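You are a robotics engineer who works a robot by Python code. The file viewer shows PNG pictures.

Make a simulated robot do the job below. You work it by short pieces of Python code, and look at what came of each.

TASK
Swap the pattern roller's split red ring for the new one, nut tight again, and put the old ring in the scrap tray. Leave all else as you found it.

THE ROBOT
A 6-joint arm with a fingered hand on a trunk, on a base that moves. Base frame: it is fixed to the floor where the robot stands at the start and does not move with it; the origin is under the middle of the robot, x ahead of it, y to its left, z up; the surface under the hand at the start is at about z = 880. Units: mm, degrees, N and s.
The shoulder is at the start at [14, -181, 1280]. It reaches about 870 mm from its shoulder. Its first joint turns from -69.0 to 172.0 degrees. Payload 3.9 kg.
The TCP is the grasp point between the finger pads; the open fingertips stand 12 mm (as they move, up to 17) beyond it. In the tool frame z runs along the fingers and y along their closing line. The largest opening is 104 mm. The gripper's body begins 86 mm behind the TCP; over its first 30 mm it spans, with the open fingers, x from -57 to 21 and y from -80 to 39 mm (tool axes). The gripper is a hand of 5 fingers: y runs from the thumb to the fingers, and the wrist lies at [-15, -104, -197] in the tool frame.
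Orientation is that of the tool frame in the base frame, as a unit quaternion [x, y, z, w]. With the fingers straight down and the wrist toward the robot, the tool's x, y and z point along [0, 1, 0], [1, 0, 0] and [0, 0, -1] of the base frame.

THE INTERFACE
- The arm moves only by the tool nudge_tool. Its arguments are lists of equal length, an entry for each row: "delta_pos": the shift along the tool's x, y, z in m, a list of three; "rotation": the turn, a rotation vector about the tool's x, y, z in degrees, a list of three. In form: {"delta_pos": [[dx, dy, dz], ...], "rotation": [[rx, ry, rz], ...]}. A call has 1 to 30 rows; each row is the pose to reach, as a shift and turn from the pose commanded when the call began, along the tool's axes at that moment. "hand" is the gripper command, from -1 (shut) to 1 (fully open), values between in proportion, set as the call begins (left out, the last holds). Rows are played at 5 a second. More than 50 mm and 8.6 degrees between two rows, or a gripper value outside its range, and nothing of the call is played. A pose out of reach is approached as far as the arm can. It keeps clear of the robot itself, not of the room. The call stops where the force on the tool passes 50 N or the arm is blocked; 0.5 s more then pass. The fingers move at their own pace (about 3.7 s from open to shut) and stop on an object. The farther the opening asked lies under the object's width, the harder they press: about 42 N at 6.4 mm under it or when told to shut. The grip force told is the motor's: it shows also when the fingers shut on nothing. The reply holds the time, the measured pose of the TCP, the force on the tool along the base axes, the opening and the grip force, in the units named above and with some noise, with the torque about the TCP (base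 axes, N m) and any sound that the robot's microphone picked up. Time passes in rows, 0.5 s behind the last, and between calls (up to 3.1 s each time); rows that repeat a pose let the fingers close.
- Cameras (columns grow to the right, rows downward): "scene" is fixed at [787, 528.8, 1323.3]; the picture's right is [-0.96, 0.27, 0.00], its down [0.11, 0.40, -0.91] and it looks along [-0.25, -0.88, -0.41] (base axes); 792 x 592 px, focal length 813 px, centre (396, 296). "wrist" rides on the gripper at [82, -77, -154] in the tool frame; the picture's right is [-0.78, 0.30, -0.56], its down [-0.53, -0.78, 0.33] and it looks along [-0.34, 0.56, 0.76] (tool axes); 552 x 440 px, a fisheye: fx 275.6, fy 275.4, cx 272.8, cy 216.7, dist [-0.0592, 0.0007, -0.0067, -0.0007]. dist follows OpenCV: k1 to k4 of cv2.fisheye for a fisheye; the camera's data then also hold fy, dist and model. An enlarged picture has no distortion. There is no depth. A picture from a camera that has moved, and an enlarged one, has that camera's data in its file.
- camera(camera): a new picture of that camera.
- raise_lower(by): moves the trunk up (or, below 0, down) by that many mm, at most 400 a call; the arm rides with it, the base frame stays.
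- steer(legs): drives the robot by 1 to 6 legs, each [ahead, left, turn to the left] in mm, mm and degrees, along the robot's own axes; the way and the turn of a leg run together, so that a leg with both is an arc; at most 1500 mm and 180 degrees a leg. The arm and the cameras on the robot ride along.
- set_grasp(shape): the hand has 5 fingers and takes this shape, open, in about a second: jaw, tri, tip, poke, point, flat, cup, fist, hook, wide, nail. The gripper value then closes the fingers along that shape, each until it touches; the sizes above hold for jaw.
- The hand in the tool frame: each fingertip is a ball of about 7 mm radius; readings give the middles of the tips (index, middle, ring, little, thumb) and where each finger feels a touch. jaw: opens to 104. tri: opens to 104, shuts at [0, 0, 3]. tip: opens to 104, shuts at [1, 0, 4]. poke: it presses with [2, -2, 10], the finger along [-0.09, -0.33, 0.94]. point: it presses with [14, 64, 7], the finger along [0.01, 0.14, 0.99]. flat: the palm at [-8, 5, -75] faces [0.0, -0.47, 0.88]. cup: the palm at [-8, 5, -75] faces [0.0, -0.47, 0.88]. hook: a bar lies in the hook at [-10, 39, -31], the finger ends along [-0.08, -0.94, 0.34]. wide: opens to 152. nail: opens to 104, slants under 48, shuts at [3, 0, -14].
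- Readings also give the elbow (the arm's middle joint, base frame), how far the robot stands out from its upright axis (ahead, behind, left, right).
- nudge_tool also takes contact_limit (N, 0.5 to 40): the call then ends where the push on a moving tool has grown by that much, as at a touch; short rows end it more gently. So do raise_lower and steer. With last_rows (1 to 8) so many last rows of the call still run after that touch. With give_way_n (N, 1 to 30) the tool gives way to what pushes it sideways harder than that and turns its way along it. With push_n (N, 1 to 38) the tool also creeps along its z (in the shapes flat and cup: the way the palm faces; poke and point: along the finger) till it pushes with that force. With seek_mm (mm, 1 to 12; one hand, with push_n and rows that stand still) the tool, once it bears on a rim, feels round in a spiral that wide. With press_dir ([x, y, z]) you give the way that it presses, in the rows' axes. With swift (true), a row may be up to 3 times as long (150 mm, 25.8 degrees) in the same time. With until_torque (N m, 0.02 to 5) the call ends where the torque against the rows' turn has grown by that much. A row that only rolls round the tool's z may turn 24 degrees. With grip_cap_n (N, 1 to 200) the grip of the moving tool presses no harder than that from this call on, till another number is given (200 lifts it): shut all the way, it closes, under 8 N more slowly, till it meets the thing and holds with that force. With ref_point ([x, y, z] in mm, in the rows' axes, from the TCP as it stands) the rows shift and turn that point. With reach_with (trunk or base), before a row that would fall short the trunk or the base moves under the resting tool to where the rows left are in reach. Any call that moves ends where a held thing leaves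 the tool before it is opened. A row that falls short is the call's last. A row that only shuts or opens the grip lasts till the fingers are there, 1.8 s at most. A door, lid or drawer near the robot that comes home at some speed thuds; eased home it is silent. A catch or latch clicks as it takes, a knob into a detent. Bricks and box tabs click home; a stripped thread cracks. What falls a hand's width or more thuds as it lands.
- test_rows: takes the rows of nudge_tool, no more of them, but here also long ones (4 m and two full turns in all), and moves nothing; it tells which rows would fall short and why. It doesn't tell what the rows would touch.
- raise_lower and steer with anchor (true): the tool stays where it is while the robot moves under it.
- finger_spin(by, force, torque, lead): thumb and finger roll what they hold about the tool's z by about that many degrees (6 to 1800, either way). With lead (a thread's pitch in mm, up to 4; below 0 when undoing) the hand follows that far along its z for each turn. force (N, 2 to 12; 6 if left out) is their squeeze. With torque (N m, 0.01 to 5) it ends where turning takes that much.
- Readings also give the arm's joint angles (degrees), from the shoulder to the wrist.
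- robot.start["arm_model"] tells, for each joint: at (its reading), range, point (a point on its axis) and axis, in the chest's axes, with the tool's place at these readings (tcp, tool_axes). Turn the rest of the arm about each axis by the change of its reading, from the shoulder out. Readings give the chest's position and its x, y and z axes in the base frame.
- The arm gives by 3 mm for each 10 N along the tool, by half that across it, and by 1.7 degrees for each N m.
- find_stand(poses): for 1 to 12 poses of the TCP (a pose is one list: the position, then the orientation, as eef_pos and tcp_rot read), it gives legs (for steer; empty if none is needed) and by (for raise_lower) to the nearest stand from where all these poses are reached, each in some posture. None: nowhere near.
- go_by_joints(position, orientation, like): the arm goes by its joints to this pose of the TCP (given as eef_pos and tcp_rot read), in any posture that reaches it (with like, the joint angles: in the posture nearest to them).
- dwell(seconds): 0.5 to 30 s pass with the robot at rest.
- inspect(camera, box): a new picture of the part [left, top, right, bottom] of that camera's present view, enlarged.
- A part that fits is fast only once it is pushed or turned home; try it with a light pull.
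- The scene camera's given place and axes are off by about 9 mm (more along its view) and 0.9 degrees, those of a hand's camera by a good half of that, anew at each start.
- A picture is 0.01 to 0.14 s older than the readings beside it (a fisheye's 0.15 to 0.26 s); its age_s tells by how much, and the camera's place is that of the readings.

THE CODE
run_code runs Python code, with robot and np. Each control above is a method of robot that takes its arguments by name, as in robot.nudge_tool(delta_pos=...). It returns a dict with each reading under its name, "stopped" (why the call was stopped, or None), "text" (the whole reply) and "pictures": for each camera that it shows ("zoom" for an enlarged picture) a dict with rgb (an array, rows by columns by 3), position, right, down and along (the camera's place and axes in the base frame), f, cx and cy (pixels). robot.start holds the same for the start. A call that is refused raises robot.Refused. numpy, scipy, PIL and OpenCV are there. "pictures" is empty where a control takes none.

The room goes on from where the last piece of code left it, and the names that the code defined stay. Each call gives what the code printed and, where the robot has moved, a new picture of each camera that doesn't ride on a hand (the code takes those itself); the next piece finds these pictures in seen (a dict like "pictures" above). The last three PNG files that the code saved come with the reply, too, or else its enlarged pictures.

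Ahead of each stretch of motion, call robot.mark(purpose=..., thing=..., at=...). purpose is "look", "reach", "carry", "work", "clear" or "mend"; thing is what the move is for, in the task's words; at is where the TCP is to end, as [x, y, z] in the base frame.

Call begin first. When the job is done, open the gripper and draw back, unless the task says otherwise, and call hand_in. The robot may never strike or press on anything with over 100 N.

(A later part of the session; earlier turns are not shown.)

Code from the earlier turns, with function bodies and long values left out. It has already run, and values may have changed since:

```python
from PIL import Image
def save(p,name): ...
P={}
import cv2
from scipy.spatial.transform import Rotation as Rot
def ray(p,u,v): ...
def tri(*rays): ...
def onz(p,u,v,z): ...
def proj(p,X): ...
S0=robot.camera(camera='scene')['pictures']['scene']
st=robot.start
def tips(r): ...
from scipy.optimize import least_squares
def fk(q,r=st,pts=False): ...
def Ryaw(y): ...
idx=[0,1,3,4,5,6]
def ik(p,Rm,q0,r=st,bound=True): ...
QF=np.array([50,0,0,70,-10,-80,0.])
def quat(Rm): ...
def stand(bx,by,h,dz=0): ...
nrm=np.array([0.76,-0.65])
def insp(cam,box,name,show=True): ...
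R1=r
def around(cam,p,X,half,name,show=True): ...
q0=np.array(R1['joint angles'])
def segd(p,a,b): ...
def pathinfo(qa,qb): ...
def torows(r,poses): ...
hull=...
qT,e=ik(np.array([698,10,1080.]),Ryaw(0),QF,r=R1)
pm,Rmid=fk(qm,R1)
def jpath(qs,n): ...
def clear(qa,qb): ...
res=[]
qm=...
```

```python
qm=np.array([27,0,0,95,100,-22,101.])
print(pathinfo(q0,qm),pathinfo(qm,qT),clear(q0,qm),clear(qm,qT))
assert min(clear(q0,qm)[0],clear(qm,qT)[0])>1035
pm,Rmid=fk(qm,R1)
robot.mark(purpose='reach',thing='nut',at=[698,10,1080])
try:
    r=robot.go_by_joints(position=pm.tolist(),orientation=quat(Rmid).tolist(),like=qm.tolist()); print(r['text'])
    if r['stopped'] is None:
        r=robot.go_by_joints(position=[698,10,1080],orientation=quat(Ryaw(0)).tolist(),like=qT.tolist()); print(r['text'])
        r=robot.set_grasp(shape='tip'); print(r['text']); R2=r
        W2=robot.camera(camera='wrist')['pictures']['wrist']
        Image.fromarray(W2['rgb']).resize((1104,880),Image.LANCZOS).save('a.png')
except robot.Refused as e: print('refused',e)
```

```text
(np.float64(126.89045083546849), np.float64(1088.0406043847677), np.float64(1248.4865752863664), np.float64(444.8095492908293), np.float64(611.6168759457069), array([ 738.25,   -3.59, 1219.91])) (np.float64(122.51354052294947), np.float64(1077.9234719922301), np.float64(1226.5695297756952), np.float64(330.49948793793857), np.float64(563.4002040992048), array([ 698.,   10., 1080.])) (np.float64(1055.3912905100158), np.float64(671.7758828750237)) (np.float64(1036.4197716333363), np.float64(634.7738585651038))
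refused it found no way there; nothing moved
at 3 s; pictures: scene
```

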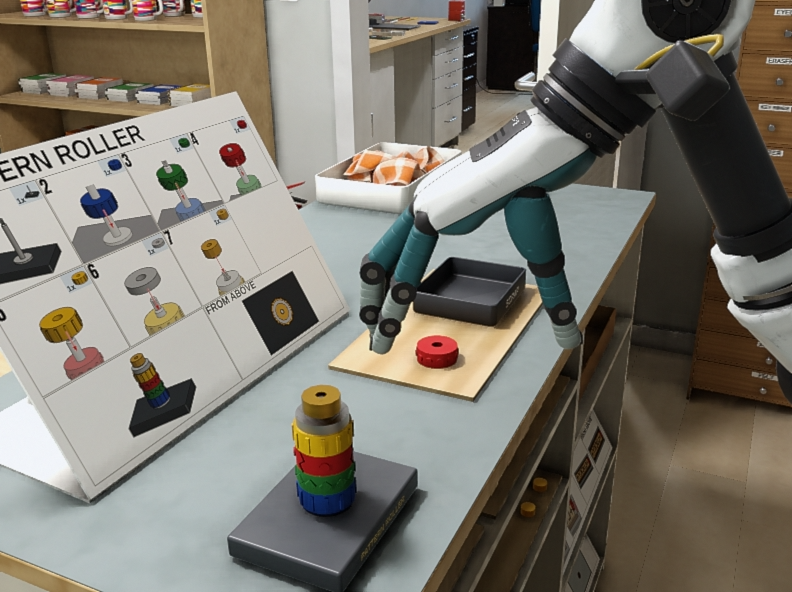

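```python
def fkc(q,r):  # model corrected to the reading r
    p0,Rm0=fk(np.array(r['joint angles']),r); p,Rm=fk(q,r)
    return p+np.array(r['eef_pos'])-p0, Rot.from_quat(r['tcp_rot']).as_matrix()@Rm0.T@Rm
def jdet(q):
    J=[]
    p,Rm=fk(q,R1)
    for i in idx:
        d=q.copy(); d[i]+=.01; a,b=fk(d,R1); J.append(np.r_[(a-p)/300,Rot.from_matrix(b@Rm.T).as_rotvec()]/np.radians(.01))
    return np.linalg.det(J)
for qm_ in [qm,np.array([30,0,0,95,84,0,82.]),np.array([30,3,0,98,60,0,55.])]:
    Q=jpath([q0,qm_,qT],30)
    print(robot.test_rows(**torows(R1,[fkc(x,R1) for x in Q]))['text'].split('\n')[0])
    print(np.round([jdet(x) for x in Q],2))
Q=[q0+(qm-q0)*t for t in np.linspace(0,.35,11)[1:]]
print(robot.test_rows(**torows(R1,[fkc(x,R1) for x in Q]))['text'])
```

```text
would fall short: row 16 (row 16: the arm would meet the robot's body; short by 26.0 mm and 326.0 degrees; another posture of the arm reaches the last pose; with reach_with the robot looks for a place from which the rows are in reach)
[ 0.73  0.82  0.88  0.92  0.92  0.9   0.84  0.74  0.62  0.47  0.31  0.13
 -0.06 -0.24 -0.42 -0.59 -0.74 -0.88 -0.99 -1.09 -1.17 -1.23 -1.28 -1.32
 -1.34 -1.35 -1.36 -1.37 -1.37 -1.37]
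would fall short: row 15 (row 15: the arm would meet the robot's body; short by 25.0 mm and 302.0 degrees; another posture of the arm reaches the last pose; with reach_with the robot looks for a place from which the rows are in reach)
[ 0.72  0.81  0.88  0.94  0.97  0.99  0.97  0.93  0.86  0.76  0.64  0.49
  0.33  0.15 -0.03 -0.21 -0.38 -0.55 -0.7  -0.84 -0.96 -1.07 -1.16 -1.23
 -1.29 -1.33 -1.36 -1.37 -1.38 -1.37]
would fall short: row 12 (row 12: joint 5 at its end (1 is at the shoulder); short by 17.0 mm and 209.0 degrees; another posture of the arm reaches the last pose; with reach_with the robot looks for a place from which the rows are in reach)
[ 0.72  0.8   0.87  0.93  0.96  0.97  0.94  0.88  0.79  0.67  0.53  0.37
  0.21  0.05 -0.12 -0.28 -0.43 -0.57 -0.7  -0.82 -0.93 -1.03 -1.12 -1.2
 -1.26 -1.31 -1.35 -1.37 -1.37 -1.37]
every row is in reach
fingertips at the last pose, as now bent (base frame): [[742.0, -82.0, 1152.0], [737.0, -93.0, 1164.0], [730.0, -99.0, 1179.0], [720.0, -92.0, 1200.0], [633.0, -74.0, 1112.0]]
at 3 s; pictures: scene
```

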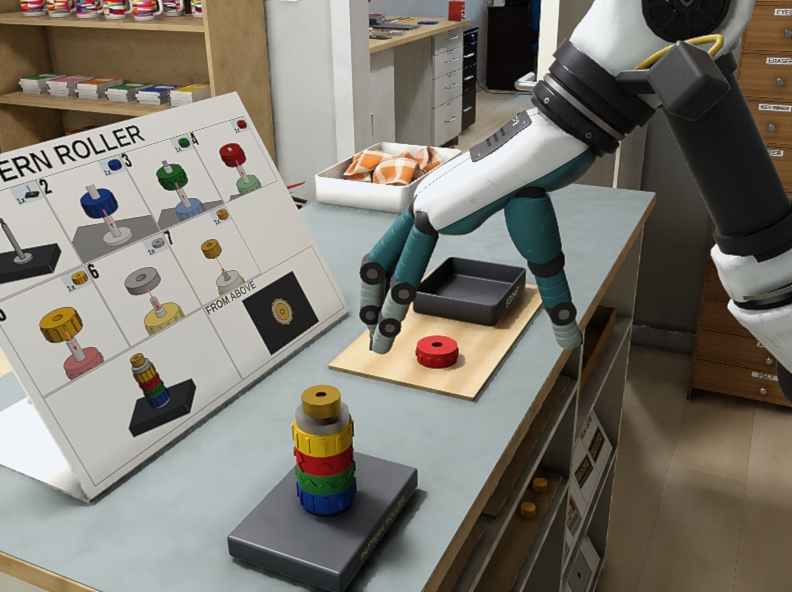

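```python
Q=[q0+(qm-q0)*t for t in np.linspace(0,.3,10)[1:]]
rows=torows(R1,[fkc(x,R1) for x in Q])
robot.mark(purpose='reach',thing='nut',at=[698,10,1080])
r=robot.nudge_tool(**rows); print(r['text'])
try:
    r=robot.go_by_joints(position=pm.tolist(),orientation=quat(Rmid).tolist(),like=qm.tolist()); print(r['text'])
    if r['stopped'] is None:
        r=robot.go_by_joints(position=[698,10,1080],orientation=quat(Ryaw(0)).tolist(),like=qT.tolist()); print(r['text'])
        r=robot.set_grasp(shape='tip'); print(r['text']); R2=r
        W2=robot.camera(camera='wrist')['pictures']['wrist']
        Image.fromarray(W2['rgb']).resize((1104,880),Image.LANCZOS).save('a.png')
except robot.Refused as e: print('refused',e)
```

```text
clock: 5.8
eef_pos: [680.3, -58.1, 1121.7]
tcp_rot: [0.742, 0.536, -0.166, 0.367]
wrist_force: [-0.6, 0.2, -0.1]
wrist_torque: [-0.01, 0.01, -0.01]
gripper_width: 104.0
grasp_force: 0.0
shape: jaw
fingertips: [[5.8, 57.7, 3.5], [-11.4, 59.5, 3.0], [-28.2, 58.6, -0.3], [-43.9, 57.0, -18.9], [0.2, -59.1, 2.0]]
joint angles: [32.9, -10.5, 0.0, 110.9, 144.3, 73.2, 150.8]
elbow: [320.0, 125.1, 1018.2]
joints allow a turn about the tool's z of: [0.0, -20.0]
trunk travel left (down, up): [-382.0, 75.0]
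robot x, y, heading: [152.7, 301.2, -17.9]
stands out: [680.0, 286.0, 290.0, 284.0]
chest position: [127.7, 310.1, 1278.9]
chest axes: [[0.9522, -0.3051, -0.0173], [0.3052, 0.9523, 0.0015], [0.016, -0.0067, 0.9998]]
refused it found no way there; nothing moved
at 6 s; pictures: scene
```

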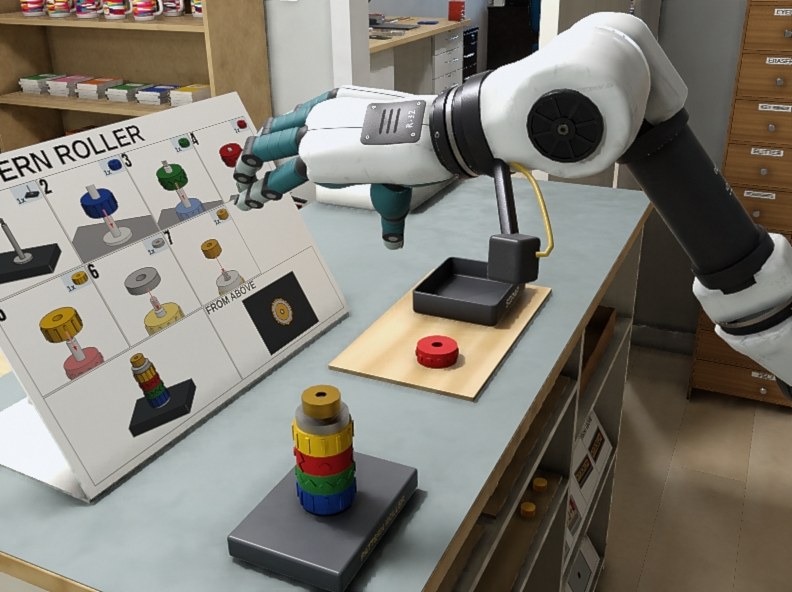

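```python
Rn=r; qn=np.array(r['joint angles'])
for d in [(0,-1),(0,-3),(0,-6),(-3,0),(-6,0),(10,-6),(10,-10),(0,5)]:
    x=qn.copy(); x[0]+=d[0]; x[1]+=d[1]
    print(d,robot.test_rows(**torows(Rn,[fkc(x,Rn)]))['text'].split('\n')[0][:130])
def fs(p,Rm): return robot.find_stand(poses=[list(map(float,p))+quat(Rm).tolist()])['text'].replace('\n',' ')
print('mid',fs(pm,Rmid))
for z in [1080,1000,957]:
    for yaw in [-20,0,20]:
        print(z,yaw,np.round(ik(np.array([700,7,z]),Ryaw(yaw),QF,r=Rn)[0]),fs([700,7,z],Ryaw(yaw)))
```

```text
(0, -1) every row is in reach
(0, -3) every row is in reach
(0, -6) would fall short: row 1 (row 1: the arm would meet the robot's body; short by 19.0 mm and 2.0 degrees; the last pose is in reach w
(-3, 0) every row is in reach
(-6, 0) every row is in reach
(10, -6) every row is in reach
(10, -10) would fall short: row 1 (row 1: the arm would meet the robot's body; short by 73.0 mm and 8.0 degrees; the last pose is in reach w
(0, 5) every row is in reach
mid legs: [] by: 0.0
1080 -20 [ 49. -18.   0.  85. -19. -96.   3.] legs: [] by: 0.0
1080 0 [  50.  -12.    0.   87.   -1. -100.  -12.] legs: [] by: 0.0
1080 20 [  52.   -7.    0.   84.   16. -104.  -26.] legs: [] by: -100.0
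1000 -20 [ 40. -17.   0.  83. -18. -86.   4.] legs: [] by: -100.0
1000 0 [ 42. -12.   0.  85.  -1. -90. -13.] legs: [] by: 0.0
1000 20 [ 45.  -7.   0.  82.  15. -94. -29.] legs: [] by: -100.0
957 -20 [ 37. -17.   0.  81. -18. -80.   5.] legs: [[0.0, 75.0, 0.0]] by: 0.0
957 0 [ 38. -12.   0.  82.  -1. -84. -14.] legs: [] by: 0.0
957 20 [ 41.  -7.   0.  79.  15. -89. -31.] legs: [] by: -100.0
at 6 s; pictures: scene
```

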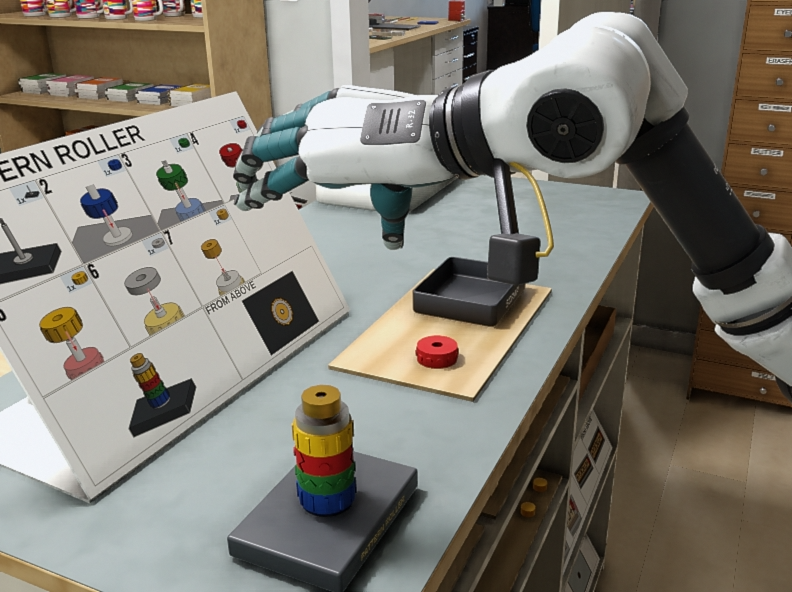

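```python
print('direct',pathinfo(qn,qT),clear(qn,qT))
res=[]
for q1 in [27,32,38]:
 for q2 in [-7,0]:
  for q4 in [86,94,102]:
    for f in [.5,.7,.9]:
      for q6 in [-30,-45,-60]:
        x=np.array([q1,q2,0,q4,qn[4]+(qT[4]-qn[4])*f,q6,qn[6]+(qT[6]-qn[6])*f])
        a=pathinfo(qn,x); b=pathinfo(x,qT)
        if a[0]<190 and b[0]<190 and min(a[1],b[1])>1070:
            c=min(clear(qn,x)[0],clear(x,qT)[0])
            if c>1035: res.append((a[3]+b[3],x,a,b,c))
res.sort(key=lambda x:x[0])
for x in res[:14]: print(round(x[0]),np.round(x[1]),np.round(x[2][:5]),np.round(x[2][5]),np.round(x[3][:5]),round(x[4]))
import inspect as I
try: print(robot.go_by_joints.__doc__)
except Exception as e: print(e)
```

```text
direct (np.float64(300.2394444393837), np.float64(1079.9999999999995), np.float64(1411.3841283950321), np.float64(852.9660541214064), np.float64(592.8414399196866), array([ 698.,   10., 1080.])) (np.float64(1066.0413718119648), np.float64(660.953337696705))
642 [ 32.   0.   0.  94.  71. -30.  69.] [ 155. 1124. 1307.  395.  605.] [ 759.   20. 1225.] [  81. 1079. 1225.  247.  564.] 1040
644 [ 27.   0.   0. 102.  71. -30.  69.] [ 156. 1124. 1311.  397.  595.] [ 725.   31. 1232.] [  81. 1079. 1232.  247.  537.] 1039
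661 [ 38.   0.   0.  86.  71. -30.  69.] [ 153. 1124. 1311.  400.  618.] [ 791.    9. 1231.] [  81. 1080. 1231.  261.  595.] 1044
662 [ 27.  -7.   0. 102.  42. -30.  37.] [ 187. 1124. 1323.  478.  585.] [ 749.   36. 1191.] [  59. 1079. 1191.  184.  552.] 1037
669 [ 32.  -7.   0.  94.  42. -30.  37.] [ 187. 1124. 1320.  484.  593.] [ 783.   35. 1182.] [  53. 1079. 1182.  185.  572.] 1038
672 [ 38.   0.   0.  86.  71. -45.  69.] [ 176. 1124. 1319.  454.  614.] [ 785.   57. 1199.] [  65. 1078. 1199.  218.  559.] 1037
675 [ 27.  -7.   0. 102.  71. -30.  69.] [ 150. 1124. 1311.  398.  591.] [ 730.   68. 1244.] [  89. 1079. 1244.  277.  529.] 1040
675 [ 32.  -7.   0.  94.  71. -30.  69.] [ 150. 1124. 1307.  402.  600.] [ 766.   66. 1237.] [  85. 1079. 1237.  274.  539.] 1041
694 [ 38.  -7.   0.  86.  42. -30.  37.] [ 188. 1124. 1325.  494.  602.] [ 815.   33. 1187.] [  49. 1080. 1187.  200.  598.] 1043
696 [ 38.  -7.   0.  86.  71. -30.  69.] [ 150. 1124. 1312.  412.  612.] [ 799.   64. 1243.] [  82. 1080. 1243.  283.  566.] 1045
701 [ 32.   0.   0. 102.  42. -30.  37.] [ 181. 1124. 1357.  490.  589.] [ 746.  -10. 1238.] [  55. 1080. 1238.  210.  579.] 1053
703 [ 32.   0.   0. 102.  71. -30.  69.] [ 152. 1124. 1348.  417.  596.] [ 726.   30. 1286.] [  83. 1080. 1286.  287.  541.] 1051
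704 [ 32.  -7.   0.  94.  71. -45.  69.] [ 170. 1124. 1317.  459.  600.] [ 758.  116. 1210.] [  69. 1077. 1210.  245.  525.] 1035
715 [ 32.   0.   0. 102.  71. -45.  69.] [ 179. 1124. 1352.  469.  595.] [ 725.   76. 1251.] [  68. 1080. 1251.  245.  531.] 1046
None
at 6 s; pictures: none, as the robot has not moved
```

```python
done=False
for x in [qT]+[y[1] for y in res[:14]]:
    p_,R_=fkc(x,Rn) if x is not qT else (np.array([698,10,1080.]),Ryaw(0))
    try:
        r=robot.go_by_joints(position=p_.tolist(),orientation=quat(R_).tolist(),like=x.tolist()); print(np.round(x)); print(r['text']); done=True; break
    except robot.Refused as e: print(np.round(x),'refused',e)
```

```text
[  49.  -13.    0.   88.   -2. -100.  -12.]
clock: 11.0
eef_pos: [698.9, 10.1, 1079.3]
tcp_rot: [0.707, 0.707, 0.002, 0.0]
wrist_force: [0.5, 0.4, -0.3]
wrist_torque: [0.03, 0.0, 0.0]
gripper_width: 104.1
grasp_force: 0.1
shape: jaw
fingertips: [[5.8, 57.7, 3.5], [-11.4, 59.5, 3.0], [-28.2, 58.6, -0.3], [-43.9, 57.0, -18.9], [0.2, -59.1, 2.0]]
joint angles: [49.2, -13.2, 0.0, 88.2, -2.3, -100.5, -11.8]
elbow: [380.8, 119.2, 1085.4]
trunk travel left (down, up): [-382.0, 75.0]
robot x, y, heading: [152.7, 301.2, -17.9]
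stands out: [688.0, 286.0, 290.0, 284.0]
chest position: [129.7, 311.0, 1277.7]
chest axes: [[0.9522, -0.3051, -0.018], [0.3052, 0.9523, 0.0014], [0.0167, -0.0068, 0.9998]]
at 11 s; pictures: scene
```

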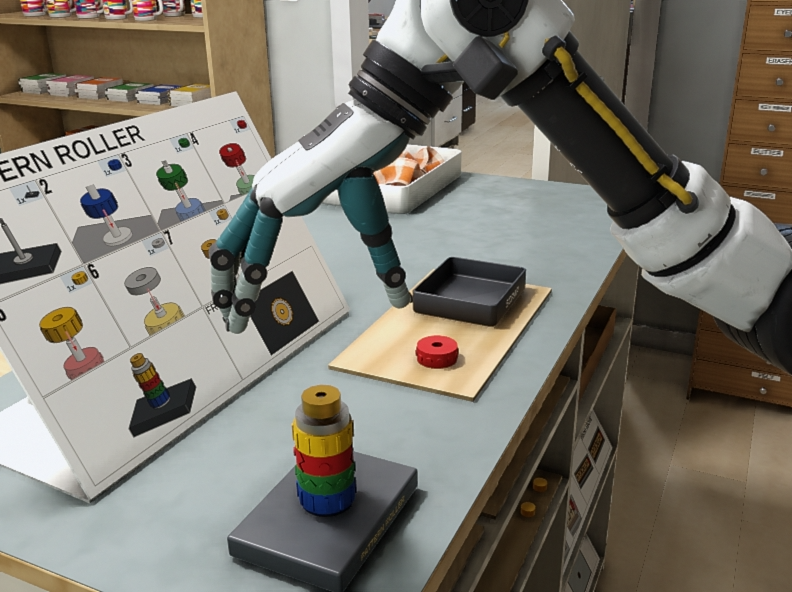

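```python
R2a=r; insp('scene',[190,230,430,430],'s2a_hand',False)
robot.mark(purpose='reach',thing='nut',at=[700,7,1005])
r=robot.set_grasp(shape='tip'); print(r['text']); R2=r
W2=robot.camera(camera='wrist')['pictures']['wrist']
Image.fromarray(W2['rgb']).resize((1104,880),Image.LANCZOS).save('a.png')
around('wrist',W2,[700,7,1000],32,'w2_nut'); insp('scene',[190,230,430,430],'s2_hand')
for t in tips(R2): print(t, proj(P['s2_hand'],t))
```

```text
clock: 11.9
eef_pos: [698.9, 10.2, 1079.6]
tcp_rot: [0.707, 0.707, 0.002, 0.0]
wrist_force: [0.1, 0.0, 0.6]
wrist_torque: [0.02, 0.0, -0.06]
gripper_width: 97.9
grasp_force: 0.1
shape: tip
fingertips: [[0.1, 57.9, 2.0], [-9.0, -3.2, -46.0], [-25.0, -7.6, -53.2], [-37.3, -8.5, -56.1], [0.2, -59.1, 2.0]]
joint angles: [49.2, -13.2, 0.0, 88.2, -2.4, -100.5, -11.8]
elbow: [380.8, 119.2, 1085.4]
trunk travel left (down, up): [-382.0, 75.0]
robot x, y, heading: [152.7, 301.2, -17.9]
stands out: [676.0, 286.0, 290.0, 284.0]
chest position: [129.7, 311.0, 1277.7]
chest axes: [[0.9521, -0.3051, -0.018], [0.3052, 0.9523, 0.0014], [0.0167, -0.0069, 0.9998]]
[ 756.81   10.31 1077.76] [173.7  257.42]
[ 695.57    1.07 1125.57] [416.31  27.45]
[ 691.15  -14.95 1132.71] [420.86 -24.55]
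[ 690.24  -27.26 1135.57] [414.62 -51.92]
[ 639.81   10.41 1077.43] [654.8  202.56]
at 13 s; pictures: scene, a.png, w2_nut.png, s2_hand.png
```

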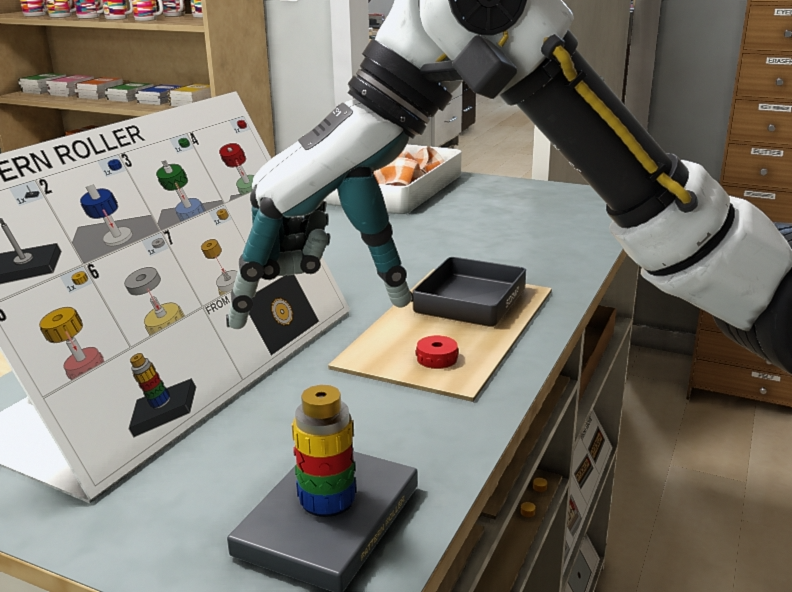

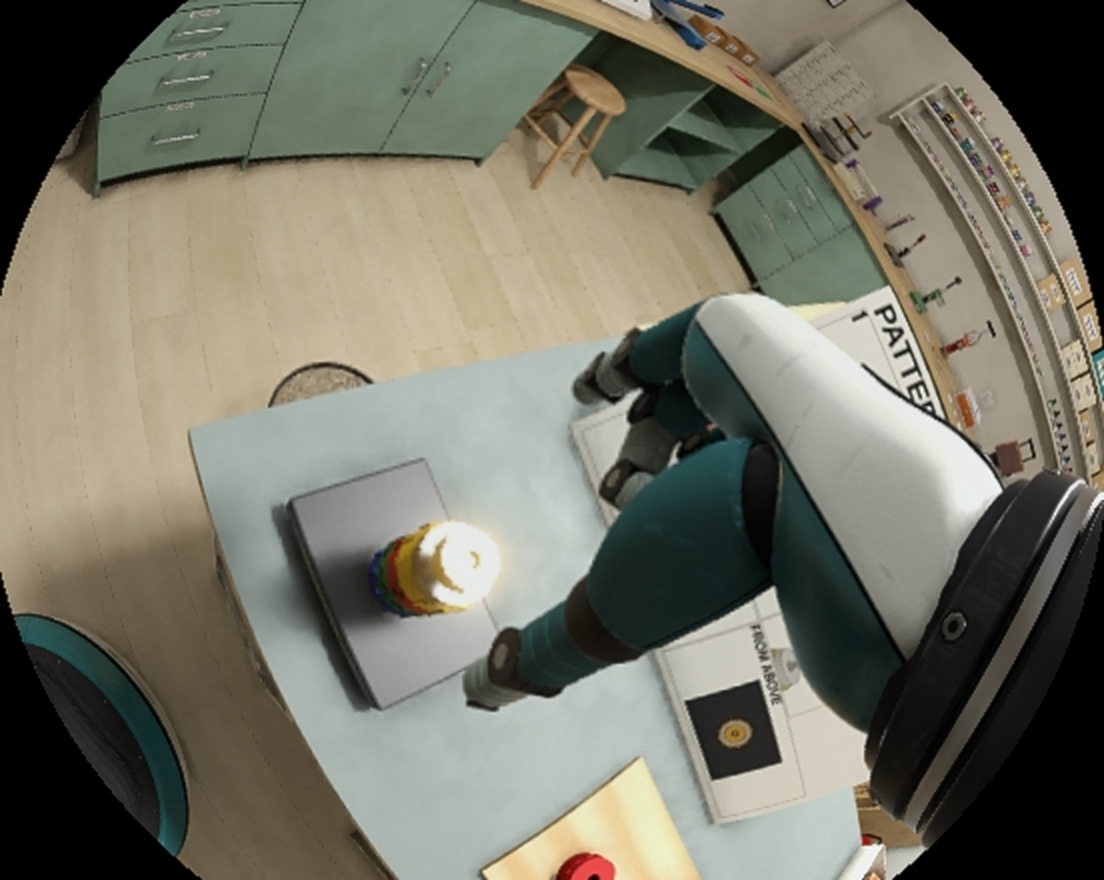

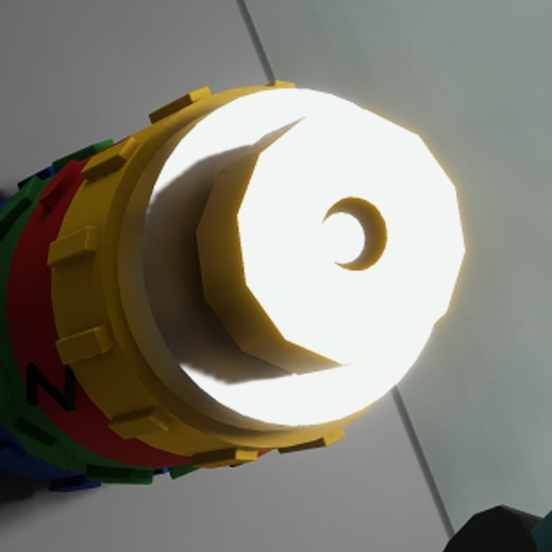

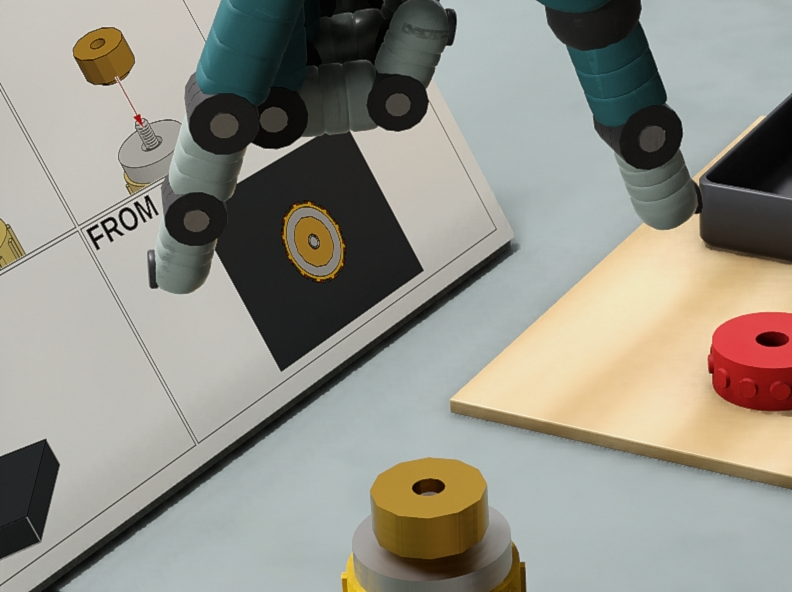

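```python
insp('wrist',[232,362,342,440],'w2_board'); insp('wrist',[325,320,425,420],'w2_plan'); insp('wrist',[270,165,340,235],'w2_pc')
insp('wrist',[135,220,275,360],'w2_base',False); insp('wrist',[222,300,282,360],'w2_thumb',False)
```

```text
at 16 s; pictures: w2_board.png, w2_plan.png, w2_pc.png
```

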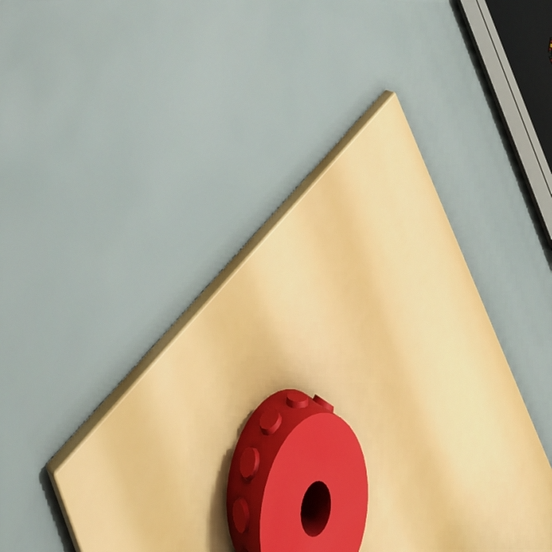

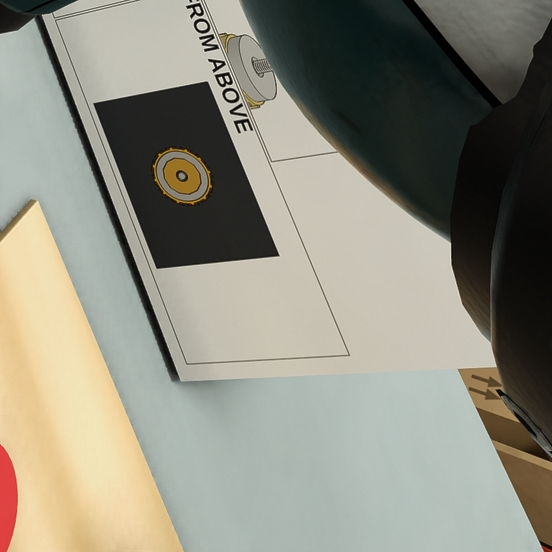

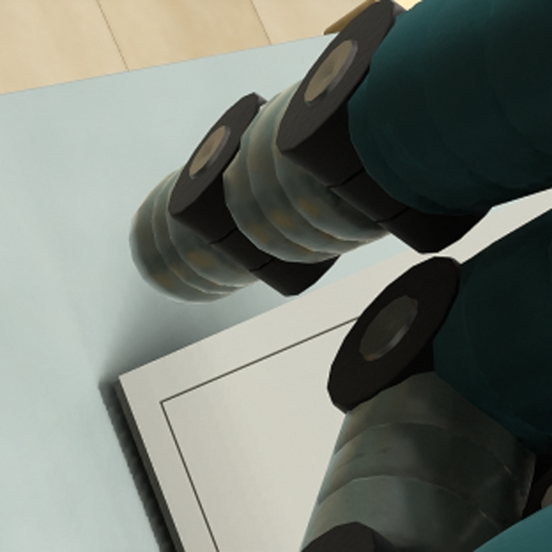

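```python
insp('scene',[20,370,200,510],'s_pc'); save(P['w2_thumb'],'a.png'); save(P['s2a_hand'],'b.png')
```

```text
at 17 s; pictures: s_pc.png, a.png, b.png
```

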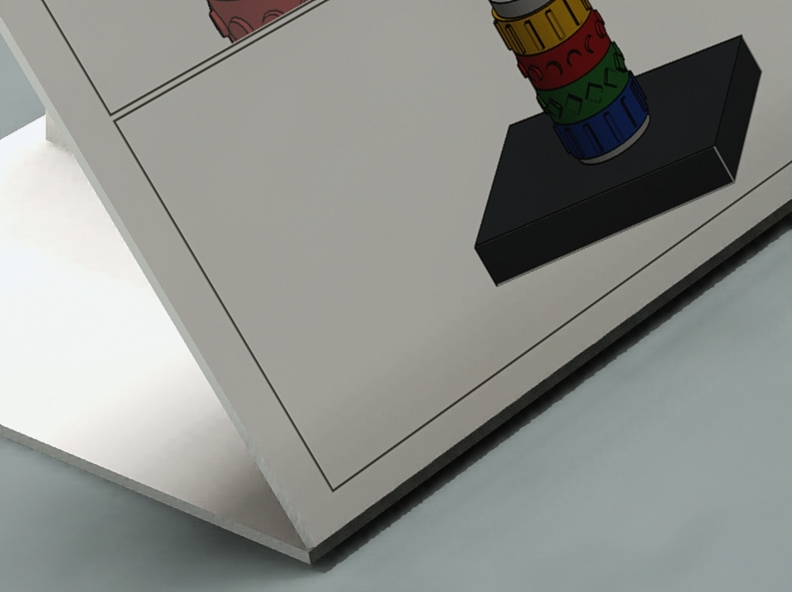

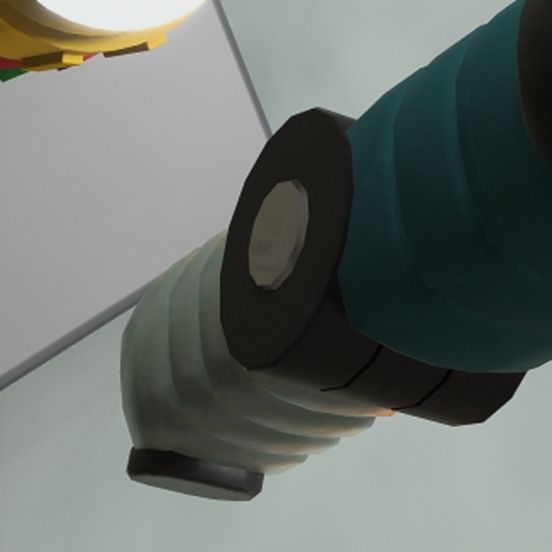

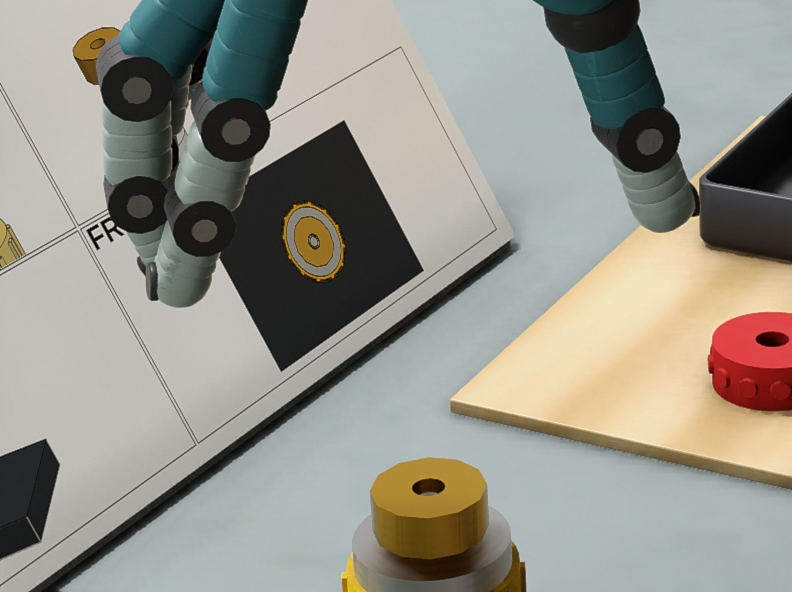

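```python
P['S0']=S0
ST={'0':st,'1':R1,'2a':R2a,'2':R2}
# (point, picture, u, v, station); names starting with T: fixed in the tool frame
OBS=[('nut','s_stack',380.5,77.5,None),('nut','w_stack',377,156,'0'),('nut','w0_base',444,116,'0'),('nut','w1_nut',301,244.5,'1'),('nut','w2_nut',354,234,'2'),
('new','s_new',349.5,264,None),('new','w1_board',182,134.5,'1'),('new','w2_board',316,509,'2'),
('bA','s_new',565,578,None),('bA','w_tray',94,83,'0'),('bA','w1_board',83,149,'1'),('bA','w2_board',54,470,'2'),
('bB','s2_hand',451,401,None),('bB','w2_board',395,93,'2'),('bC','w_tray',248,475,'0'),('bC','w1_board',306,437,'1'),('bC','S0',551.5,288,None),
('q1','s2a_hand',281,372,None),('q1','w2_plan',94,102.5,'2'),('q2','s2a_hand',424,270.5,None),('q2','w2_plan',157,268,'2'),('q3','s2a_hand',344.5,121,None),('q3','w2_plan',280,256,'2'),
('q4','s2a_hand',496,229,None),('q4','w2_plan',187,363.5,'2'),('q5','s2a_hand',402,47,None),('q5','w2_plan',349.5,355,'2'),
('pc','s_pc',333,490,None),('pc','w2_pc',161.5,402,'2'),('pc','w0_plan',43.5,329,'0'),('pd','s_pc',114,121,None),('pd','w0_plan',163.5,264.5,'0'),
('Tth','s_hand',674,319,'0'),('Tth','s1_hand',678,295,'1'),('Tth','s2a_hand',649.5,142,'2a'),('Tth','w_hand',171,412,'0'),('Tth','w2_thumb',276,235,'2'),
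('Ti1','s_hand',230,409,'0'),('Ti1','s1_hand',126,339,'1'),('Ti1','s2a_hand',203,230.5,'2a'),('Ti1','w_hand',256,97,'0'),
('Ti2','s_hand',276,299,'0'),('Ti2','s1_hand',170,230,'1'),('Ti2','s2a_hand',236,131.5,'2a'),('Ti2','w_hand',290,79,'0'),
('Tth','s2_hand',652,139,'2'),('Tj1','s2_hand',195.5,221,'2'),('Tj1','w2_pc',209,152,'2'),('Tj2','s2_hand',224,125,'2'),('Tj2','w2_pc',330,71,'2')]
def corr(p,c,stn=None,sc=None):
    A=np.array([p['right'],p['down'],p['along']]).T
    pos=np.array(p['position'])+A@c[:3]; A=A@Rot.from_rotvec(c[3:],degrees=True).as_matrix()
    if sc is not None:
        Q=Rot.from_rotvec(sc[3:],degrees=True).as_matrix(); e=np.array(stn['eef_pos']); pos=e+sc[:3]+Q@(pos-e); A=Q@A
    o=dict(p); o.update(position=pos,right=A[:,0],down=A[:,1],along=A[:,2]); return o
def isw(p): return np.linalg.norm(np.array(p['position'])-[787,528.8,1323.3])>1
def BA(OBS,sp=.4,sr=.08):
    names=sorted({o[0] for o in OBS}); sk=list(ST); X0=[]
    for n in names:
        rs=[]
        for o in OBS:
            if o[0]==n:
                a,d=ray(P[o[1]],o[2],o[3])
                if n[0]=='T': s=ST[o[4]]; Ri=Rot.from_quat(s['tcp_rot']).inv(); a,d=Ri.apply(a-s['eef_pos']),Ri.apply(d)
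                rs.append((a,d))
        X0.append(tri(*rs)[0])
    ns=len(sk)
    def f(x):
        out=[]; X=x[12+6*ns:].reshape(-1,3); SC=x[12:12+6*ns].reshape(-1,6)
        for n,pn,u,v,s in OBS:
            p=P[pn]; sc=SC[sk.index(s)] if s else None
            pc=corr(p,x[6:12],ST[s],sc) if isw(p) else corr(p,x[:6])
            Y=X[names.index(n)]
            if n[0]=='T': Y=np.array(ST[s]['eef_pos'])+sc[:3]+(Rot.from_rotvec(sc[3:],degrees=True)*Rot.from_quat(ST[s]['tcp_rot'])).apply(Y)
            out+=list((proj(pc,Y)-[u,v])/1.0)
        return np.r_[out,x[:3]/[5,5,8],x[3:6]/.55,x[6:9]/[3,3,4],x[9:12]/.33,(SC/([sp]*3+[sr]*3)).ravel()]
    s=least_squares(f,np.r_[np.zeros(12+6*ns),np.ravel(X0)]); sd=np.sqrt(np.diag(np.linalg.inv(s.jac.T@s.jac)))
    print('scene',s.x[:6],sd[:6]);print('wrist',s.x[6:12],sd[6:12]); print(s.x[12:12+6*ns].reshape(-1,6))
    for o,e in zip(OBS,s.fun[:2*len(OBS)].reshape(-1,2)):
        if np.abs(e).max()>1.3: print('res',o,e)
    X=dict(zip(names,s.x[12+6*ns:].reshape(-1,3)))
    for n,d in zip(names,sd[12+6*ns:].reshape(-1,3)): print(n,X[n],d)
    return s.x[:6],s.x[6:12],X
CS,CW,X=BA(OBS)
```

```text
scene [-1.34 -6.57 -2.93 -0.03  0.48  1.02] [2.08 2.86 2.12 0.16 0.15 0.14]
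wrist [-1.26  6.25 -1.07 -0.41  0.17  0.31] [1.99 1.91 2.66 0.14 0.17 0.15]
[[ 0.28 -0.29 -0.03 -0.04  0.04 -0.  ]
 [-0.13  0.32 -0.11 -0.1   0.    0.02]
 [ 0.34 -0.1   0.23  0.01 -0.08 -0.04]
 [-0.5   0.09 -0.13  0.12  0.07  0.  ]]
res ('new', 'w1_board', 182, 134.5, '1') [0.29 1.51]
res ('new', 'w2_board', 316, 509, '2') [ 0.73 -1.32]
res ('Tth', 's2a_hand', 649.5, 142, '2a') [-0.34 -1.71]
res ('Tth', 'w_hand', 171, 412, '0') [0.68 5.08]
res ('Tth', 'w2_thumb', 276, 235, '2') [-0.03 -1.61]
Ti1 [ 16.72  48.   -19.71] [1.54 1.62 3.05]
Ti2 [ 19.08  39.29 -43.78] [1.55 1.63 3.03]
Tj1 [ 10.78  50.07 -20.21] [1.53 1.63 3.06]
Tj2 [ 14.83  42.08 -44.47] [1.53 1.64 3.04]
Tth [ 12.33 -58.37 -26.57] [1.63 1.71 3.02]
bA [ 514.98 -132.16  893.47] [1.93 2.09 3.34]
bB [ 640.58 -247.43  891.11] [1.9  2.57 3.67]
bC [ 317.31 -354.99  894.38] [2.57 3.85 4.3 ]
new [ 522.87 -221.39  910.95] [2.02 2.52 3.53]
nut [ 694.86    1.65 1007.96] [1.61 1.58 3.11]
pc [878.47 -90.01 898.39] [1.69 1.77 3.42]
pd [ 909.29 -121.29  972.73] [1.69 1.83 3.43]
q1 [ 699.83 -270.78  901.28] [1.89 2.74 3.73]
q2 [ 631.32 -338.96  901.09] [2.03 3.39 3.93]
q3 [ 655.45 -365.16  959.61] [2.   3.54 3.87]
q4 [ 592.86 -375.17  897.75] [2.13 3.9  4.09]
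q5 [ 623.21 -405.32  972.95] [2.09 4.18 3.99]
at 17 s; pictures: none, as the robot has not moved
```

```python
OBS=[o if not(o[0]=='Tth' and o[4]=='2') else ('Tth2',)+o[1:] for o in OBS]
OBS2=OBS+[('Ttipi','s2_hand',182,268,'2'),('Ttipi','w2_pc',196,236,'2'),('Ttipt','s2_hand',666,198,'2'),('Ttipt','w2_thumb',230,362,'2'),
('Tji','s_hand',191,467,'0'),('Tji','s1_hand',102,392,'1'),('Tji','s2a_hand',182,281,'2a'),('Tji','w1_base',323,98,'1'),
('Tjt','s_hand',667,390,'0'),('Tjt','s1_hand',692,366,'1'),('Tjt','s2a_hand',662,201,'2a'),('Tjt','w_hand',155,453,'0')]
CS,CW,X=BA(OBS2)
```

```text
scene [-1.97 -6.25 -2.04  0.03  0.51  1.08] [2.05 2.85 2.14 0.16 0.15 0.14]
wrist [-1.32  6.04 -1.3  -0.37  0.23  0.28] [1.99 1.89 2.65 0.14 0.17 0.14]
[[ 0.29 -0.32  0.05 -0.03  0.03  0.02]
 [-0.11  0.31 -0.14 -0.08  0.03  0.04]
 [ 0.23 -0.08  0.41  0.01 -0.12 -0.06]
 [-0.43  0.1  -0.36  0.1   0.08 -0.02]]
res ('new', 'w1_board', 182, 134.5, '1') [0.16 1.43]
res ('bA', 'w2_board', 54, 470, '2') [-0.79  1.37]
res ('Tth', 's2a_hand', 649.5, 142, '2a') [-0.91 -1.31]
res ('Tth2', 's2_hand', 652, 139, '2') [1.78 0.77]
res ('Ttipi', 's2_hand', 182, 268, '2') [-1.78 -1.98]
res ('Tji', 's1_hand', 102, 392, '1') [-0.04 -1.55]
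Ti1 [ 16.72  48.34 -19.96] [1.54 1.61 3.04]
Ti2 [ 19.1   39.63 -43.97] [1.54 1.62 3.03]
Tj1 [ 11.01  50.05 -20.82] [1.52 1.62 3.06]
Tj2 [ 15.06  42.08 -45.  ] [1.52 1.63 3.04]
Tji [ 8.16 53.41 -4.06] [1.53 1.61 3.05]
Tjt [  2.61 -63.82  -6.2 ] [1.69 1.7  3.04]
Tth [ 13.24 -57.49 -27.09] [1.66 1.7  3.03]
Tth2 [ 12.55 -58.35 -27.19] [1.62 1.69 3.04]
Ttipi [ 1.75 53.92 -5.91] [1.53 1.62 3.07]
Ttipt [  2.23 -63.97  -6.99] [1.64 1.7  3.06]
bA [ 515.54 -131.92  894.37] [1.92 2.08 3.32]
bB [ 640.87 -246.65  892.48] [1.89 2.54 3.64]
bC [ 318.03 -354.74  895.35] [2.54 3.86 4.24]
new [ 523.45 -220.68  912.12] [2.01 2.49 3.5 ]
nut [ 695.05    1.82 1008.58] [1.6  1.56 3.11]
pc [878.24 -89.74 899.67] [1.67 1.74 3.4 ]
pd [ 908.93 -120.8   973.96] [1.67 1.81 3.41]
q1 [ 699.95 -269.91  902.72] [1.87 2.7  3.69]
q2 [ 631.6  -337.76  902.64] [2.01 3.33 3.88]
q3 [ 655.61 -363.76  961.07] [1.99 3.48 3.82]
q4 [ 593.24 -373.76  899.39] [2.12 3.83 4.02]
q5 [ 623.46 -403.63  974.46] [2.08 4.1  3.93]
at 17 s; pictures: none, as the robot has not moved
```

```python
KNOWN={'Ttipi':[0.1,57.9,2],'Ttipt':[.2,-59.1,2],'Tji':[5.8,57.7,3.5],'Tjt':[.2,-59.1,2]}
def BA(OBS,KNOWN,sp=.4,sr=.08,verbose=True):
    names=sorted({o[0] for o in OBS}); sk=list(ST); X0=[]
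    for n in names:
        rs=[]
        for o in OBS:
            if o[0]==n:
                a,d=ray(P[o[1]],o[2],o[3])
                if n[0]=='T': s=ST[o[4]]; Ri=Rot.from_quat(s['tcp_rot']).inv(); a,d=Ri.apply(a-s['eef_pos']),Ri.apply(d)
                rs.append((a,d))
        X0.append(tri(*rs)[0])
    ns=len(sk)
    def f(x):
        out=[]; X=x[12+6*ns:].reshape(-1,3); SC=x[12:12+6*ns].reshape(-1,6)
        for n,pn,u,v,s in OBS:
            p=P[pn]; sc=SC[sk.index(s)] if s else None
            pc=corr(p,x[6:12],ST[s],sc) if isw(p) else corr(p,x[:6])
            Y=X[names.index(n)]
            if n[0]=='T': Y=np.array(ST[s]['eef_pos'])+sc[:3]+(Rot.from_rotvec(sc[3:],degrees=True)*Rot.from_quat(ST[s]['tcp_rot'])).apply(Y)
            out+=list((proj(pc,Y)-[u,v])/(3 if n in KNOWN else 1.0))
        for n in KNOWN: out+=list((X[names.index(n)]-KNOWN[n])/.7)
        return np.r_[out,x[:3]/[9,9,12],x[3:6]/.9,x[6:9]/[5,5,7],x[9:12]/.5,(SC/([sp]*3+[sr]*3)).ravel()]
    s=least_squares(f,np.r_[np.zeros(12+6*ns),np.ravel(X0)]); sd=np.sqrt(np.diag(np.linalg.inv(s.jac.T@s.jac)))
    print('scene',s.x[:6],sd[:6]);print('wrist',s.x[6:12],sd[6:12],'cost',s.cost)
    X=dict(zip(names,s.x[12+6*ns:].reshape(-1,3)))
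    for n,d in zip(names,sd[12+6*ns:].reshape(-1,3)): print(n,X[n],d)
    return s.x[:6],s.x[6:12],X
CS,CW,X=BA(OBS2,KNOWN)
def C(p):
    if isinstance(p,str): p=P[p]
    return corr(p,CW if isw(p) else CS)
def circ(im,p,c,rad,col=(0,255,255),Rm=np.eye(3),k=1):
    pts=np.array([proj(p,np.array(c)+Rm@[rad*np.cos(a),rad*np.sin(a),0]) for a in np.linspace(0,2*np.pi,48)])
    for u in pts: cv2.circle(im,(int(round((u[0]+.0)*k*4)),int(round(u[1]*k*4))),4,col,-1,shift=2)
p=C('s_stack'); im=p['rgb'].copy(); N=X['nut']
# heights from the front edges
def zfront(p,ax,rad,u,v):
    o,d=ray(p,u,v); a=d[:2]@d[:2]; b=2*d[:2]@(o[:2]-ax); c=(o[:2]-ax)@(o[:2]-ax)-rad**2
    return (o+d*(-b-np.sqrt(b*b-4*a*c))/(2*a))[2]
for n,rad,u,v in [('nut top',15,383,119),('nut bot',15,385,172),('washer top',20,388,203),('washer bot',20,389,237),('yel bot',22,391,323),('red bot',22,395,400),('green bot',22,399,475),('blue bot',22,403,549)]:
    z=zfront(p,N[:2],rad,u,v); print(n,round(z,1)); circ(im,p,[N[0],N[1],z],rad)
Image.fromarray(im).save('a.png')
```

```text
scene [-6.06 -0.76  3.4  -0.1   0.47  1.05] [1.55 1.85 1.44 0.18 0.15 0.15]
wrist [-2.64  6.67  7.95 -0.29  0.12  0.34] [0.73 0.66 0.68 0.15 0.19 0.15] cost 31.276711234584347
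Ti1 [ 14.88  52.53 -12.04] [0.55 0.42 0.52]
Ti2 [ 17.18  43.84 -35.99] [0.55 0.43 0.52]
Tj1 [  9.17  54.1  -12.97] [0.49 0.49 0.56]
Tj2 [ 13.15  46.13 -37.12] [0.49 0.5  0.55]
Tji [ 6.15 57.61  3.85] [0.53 0.45 0.5 ]
Tjt [  0.39 -59.41   1.95] [0.56 0.47 0.53]
Tth [ 11.2  -53.12 -19.07] [0.59 0.44 0.57]
Tth2 [ 10.54 -54.05 -19.15] [0.53 0.43 0.61]
Ttipi [-0.   57.95  1.93] [0.48 0.49 0.53]
Ttipt [ -0.01 -59.55   1.63] [0.5  0.43 0.57]
bA [ 520.04 -133.47  886.4 ] [0.86 1.18 1.08]
bB [ 645.22 -247.88  884.32] [0.97 1.87 1.69]
bC [ 322.68 -357.02  885.84] [1.73 3.13 2.7 ]
new [ 527.98 -222.16  903.87] [1.01 1.71 1.43]
nut [ 699.07   -0.12 1000.86] [0.49 0.62 0.64]
pc [881.97 -91.04 892.03] [0.94 1.12 1.24]
pd [ 912.58 -122.25  966.04] [0.96 1.24 1.27]
q1 [ 704.19 -271.03  894.53] [1.01 2.11 1.79]
q2 [ 636.03 -338.84  894.23] [1.14 2.79 2.12]
q3 [ 659.99 -364.88  952.5 ] [1.11 2.95 2.03]
q4 [ 597.77 -374.83  890.86] [1.26 3.32 2.36]
q5 [ 627.92 -404.75  965.76] [1.2  3.62 2.22]
nut top 1001.0
nut bot 989.3
washer top 985.6
washer bot 978.0
yel bot 959.9
red bot 941.9
green bot 924.1
blue bot 906.0
at 17 s; pictures: a.png
```

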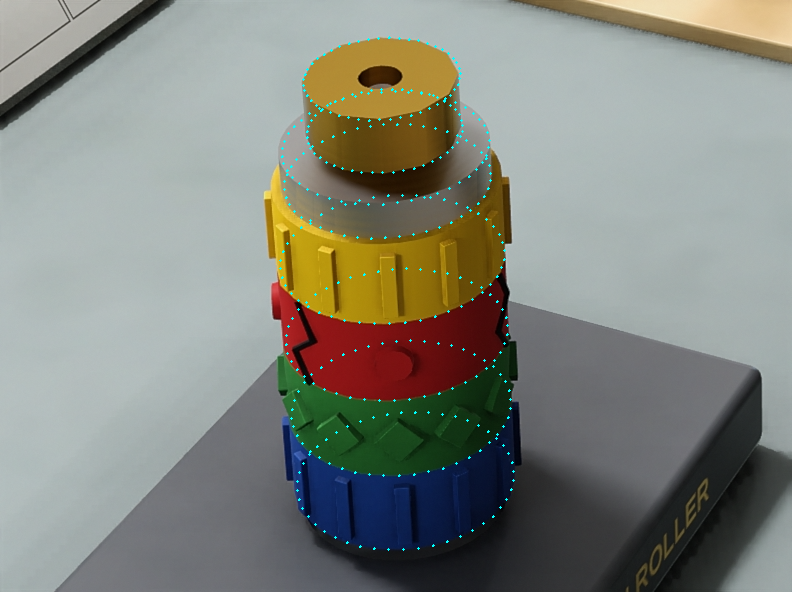

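```python
AX=np.array([699.1,-0.1]); LAST=R2
def brief(r):
    global LAST; LAST=r
    skip=('elbow','trunk','robot x','stands','chest','shape')
    print(' | '.join(l for l in r['text'].split('\n') if not l.startswith(skip))); return r
def path(r,wps,step=25,rstep=6,n=None,ease=True):
    # wps: list of (pos, yaw); polyline with rounded corners, eased in time
    p0=np.array(r['eef_pos']); Rc=Rot.from_quat(r['tcp_rot'])
    ps=np.array([p0]+[np.array(w[0],float) for w in wps]); R_end=Rot.from_matrix(Ryaw(wps[-1][1]) if np.isscalar(wps[-1][1]) else wps[-1][1])
    pts=[ps[0]]
    for i in range(1,len(ps)-1):
        a,b,c=ps[i-1:i+2]; rad=wps[i-1][2] if len(wps[i-1])>2 else 15
        u=b+(a-b)*min(.5,rad/np.linalg.norm(a-b)); v=b+(c-b)*min(.5,rad/np.linalg.norm(c-b))
        pts+=[(1-t)**2*u+2*t*(1-t)*b+t*t*v for t in np.linspace(0,1,9)]
    pts=np.array(pts+[ps[-1]]); s=np.r_[0,np.cumsum(np.linalg.norm(np.diff(pts,axis=0),axis=1)+1e-9)]
    sh=np.r_[0,np.cumsum(np.linalg.norm(np.diff(pts[:,:2],axis=0),axis=1))]; sh=sh/sh[-1] if sh[-1]>30 else s/s[-1]
    rv=(R_end*Rc.inv()).as_rotvec()
    if n is None: n=int(min(30,max(2,np.ceil(s[-1]/step),np.ceil(np.degrees(np.linalg.norm(rv))/rstep*2))))
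    t=np.linspace(0,1,n+1)[1:]
    if ease: t=.25*t+.75*(1-np.cos(np.pi*t))/2
    return [(np.array([np.interp(x*s[-1],s,pts[:,k]) for k in range(3)]),(Rot.from_rotvec(rv*np.interp(x*s[-1],s,sh))*Rc).as_matrix()) for x in t]
def move(wps,w=None,step=20,n=None,ease=True,test=True,**kw):
    rows=torows(LAST,path(LAST,wps,step=step,n=n,ease=ease))
    if test:
        t=robot.test_rows(**rows)['text']
        assert t.startswith('every row'),t
    if w is not None: kw['hand']=float(np.clip(w/52-1,-1,1))
    return brief(robot.nudge_tool(**rows,**kw))
def look(Xc=None,hs=55,hw=60,tag=''):
    Xc=np.array(LAST['eef_pos']) if Xc is None else np.array(Xc)
    S=C(S0); Wp=C(robot.camera(camera='wrist')['pictures']['wrist'])
    around('scene',S,Xc,hs,'ls'); around('wrist',Wp,Xc,hw,'lw')
    if tag: P['s'+tag]=P['ls']; P['w'+tag]=P['lw']; ST[tag]=LAST
robot.mark(purpose='reach',thing='nut',at=[699,0,1002])
move([([699.3,-0.2,1022],0)],w=46,n=10)
print(tips(LAST)); look([699,0,1005],tag='3')
```

```text
clock: 19.9 | eef_pos: [698.7, -0.2, 1022.3] | tcp_rot: [0.707, 0.707, -0.002, 0.001] | wrist_force: [-0.2, 0.5, -0.2] | wrist_torque: [-0.03, -0.02, -0.05] | gripper_width: 42.1 | grasp_force: 0.1 | fingertips: [[0.8, 29.2, 4.6], [-9.0, -3.4, -47.3], [-24.4, -6.3, -54.2], [-36.0, -8.1, -61.0], [0.4, -30.3, 2.7]] | joint angles: [43.4, -11.5, 0.0, 87.0, -1.2, -93.7, -13.3] | joints allow a turn about the tool's z of: [20.0, -80.0]
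[[ 727.89    0.58 1017.66]
 [ 695.37   -9.   1069.64]
 [ 692.48  -24.37 1076.61]
 [ 690.69  -35.94 1083.46]
 [ 668.4     0.19 1019.64]]
at 20 s; pictures: scene, ls.png, lw.png
```

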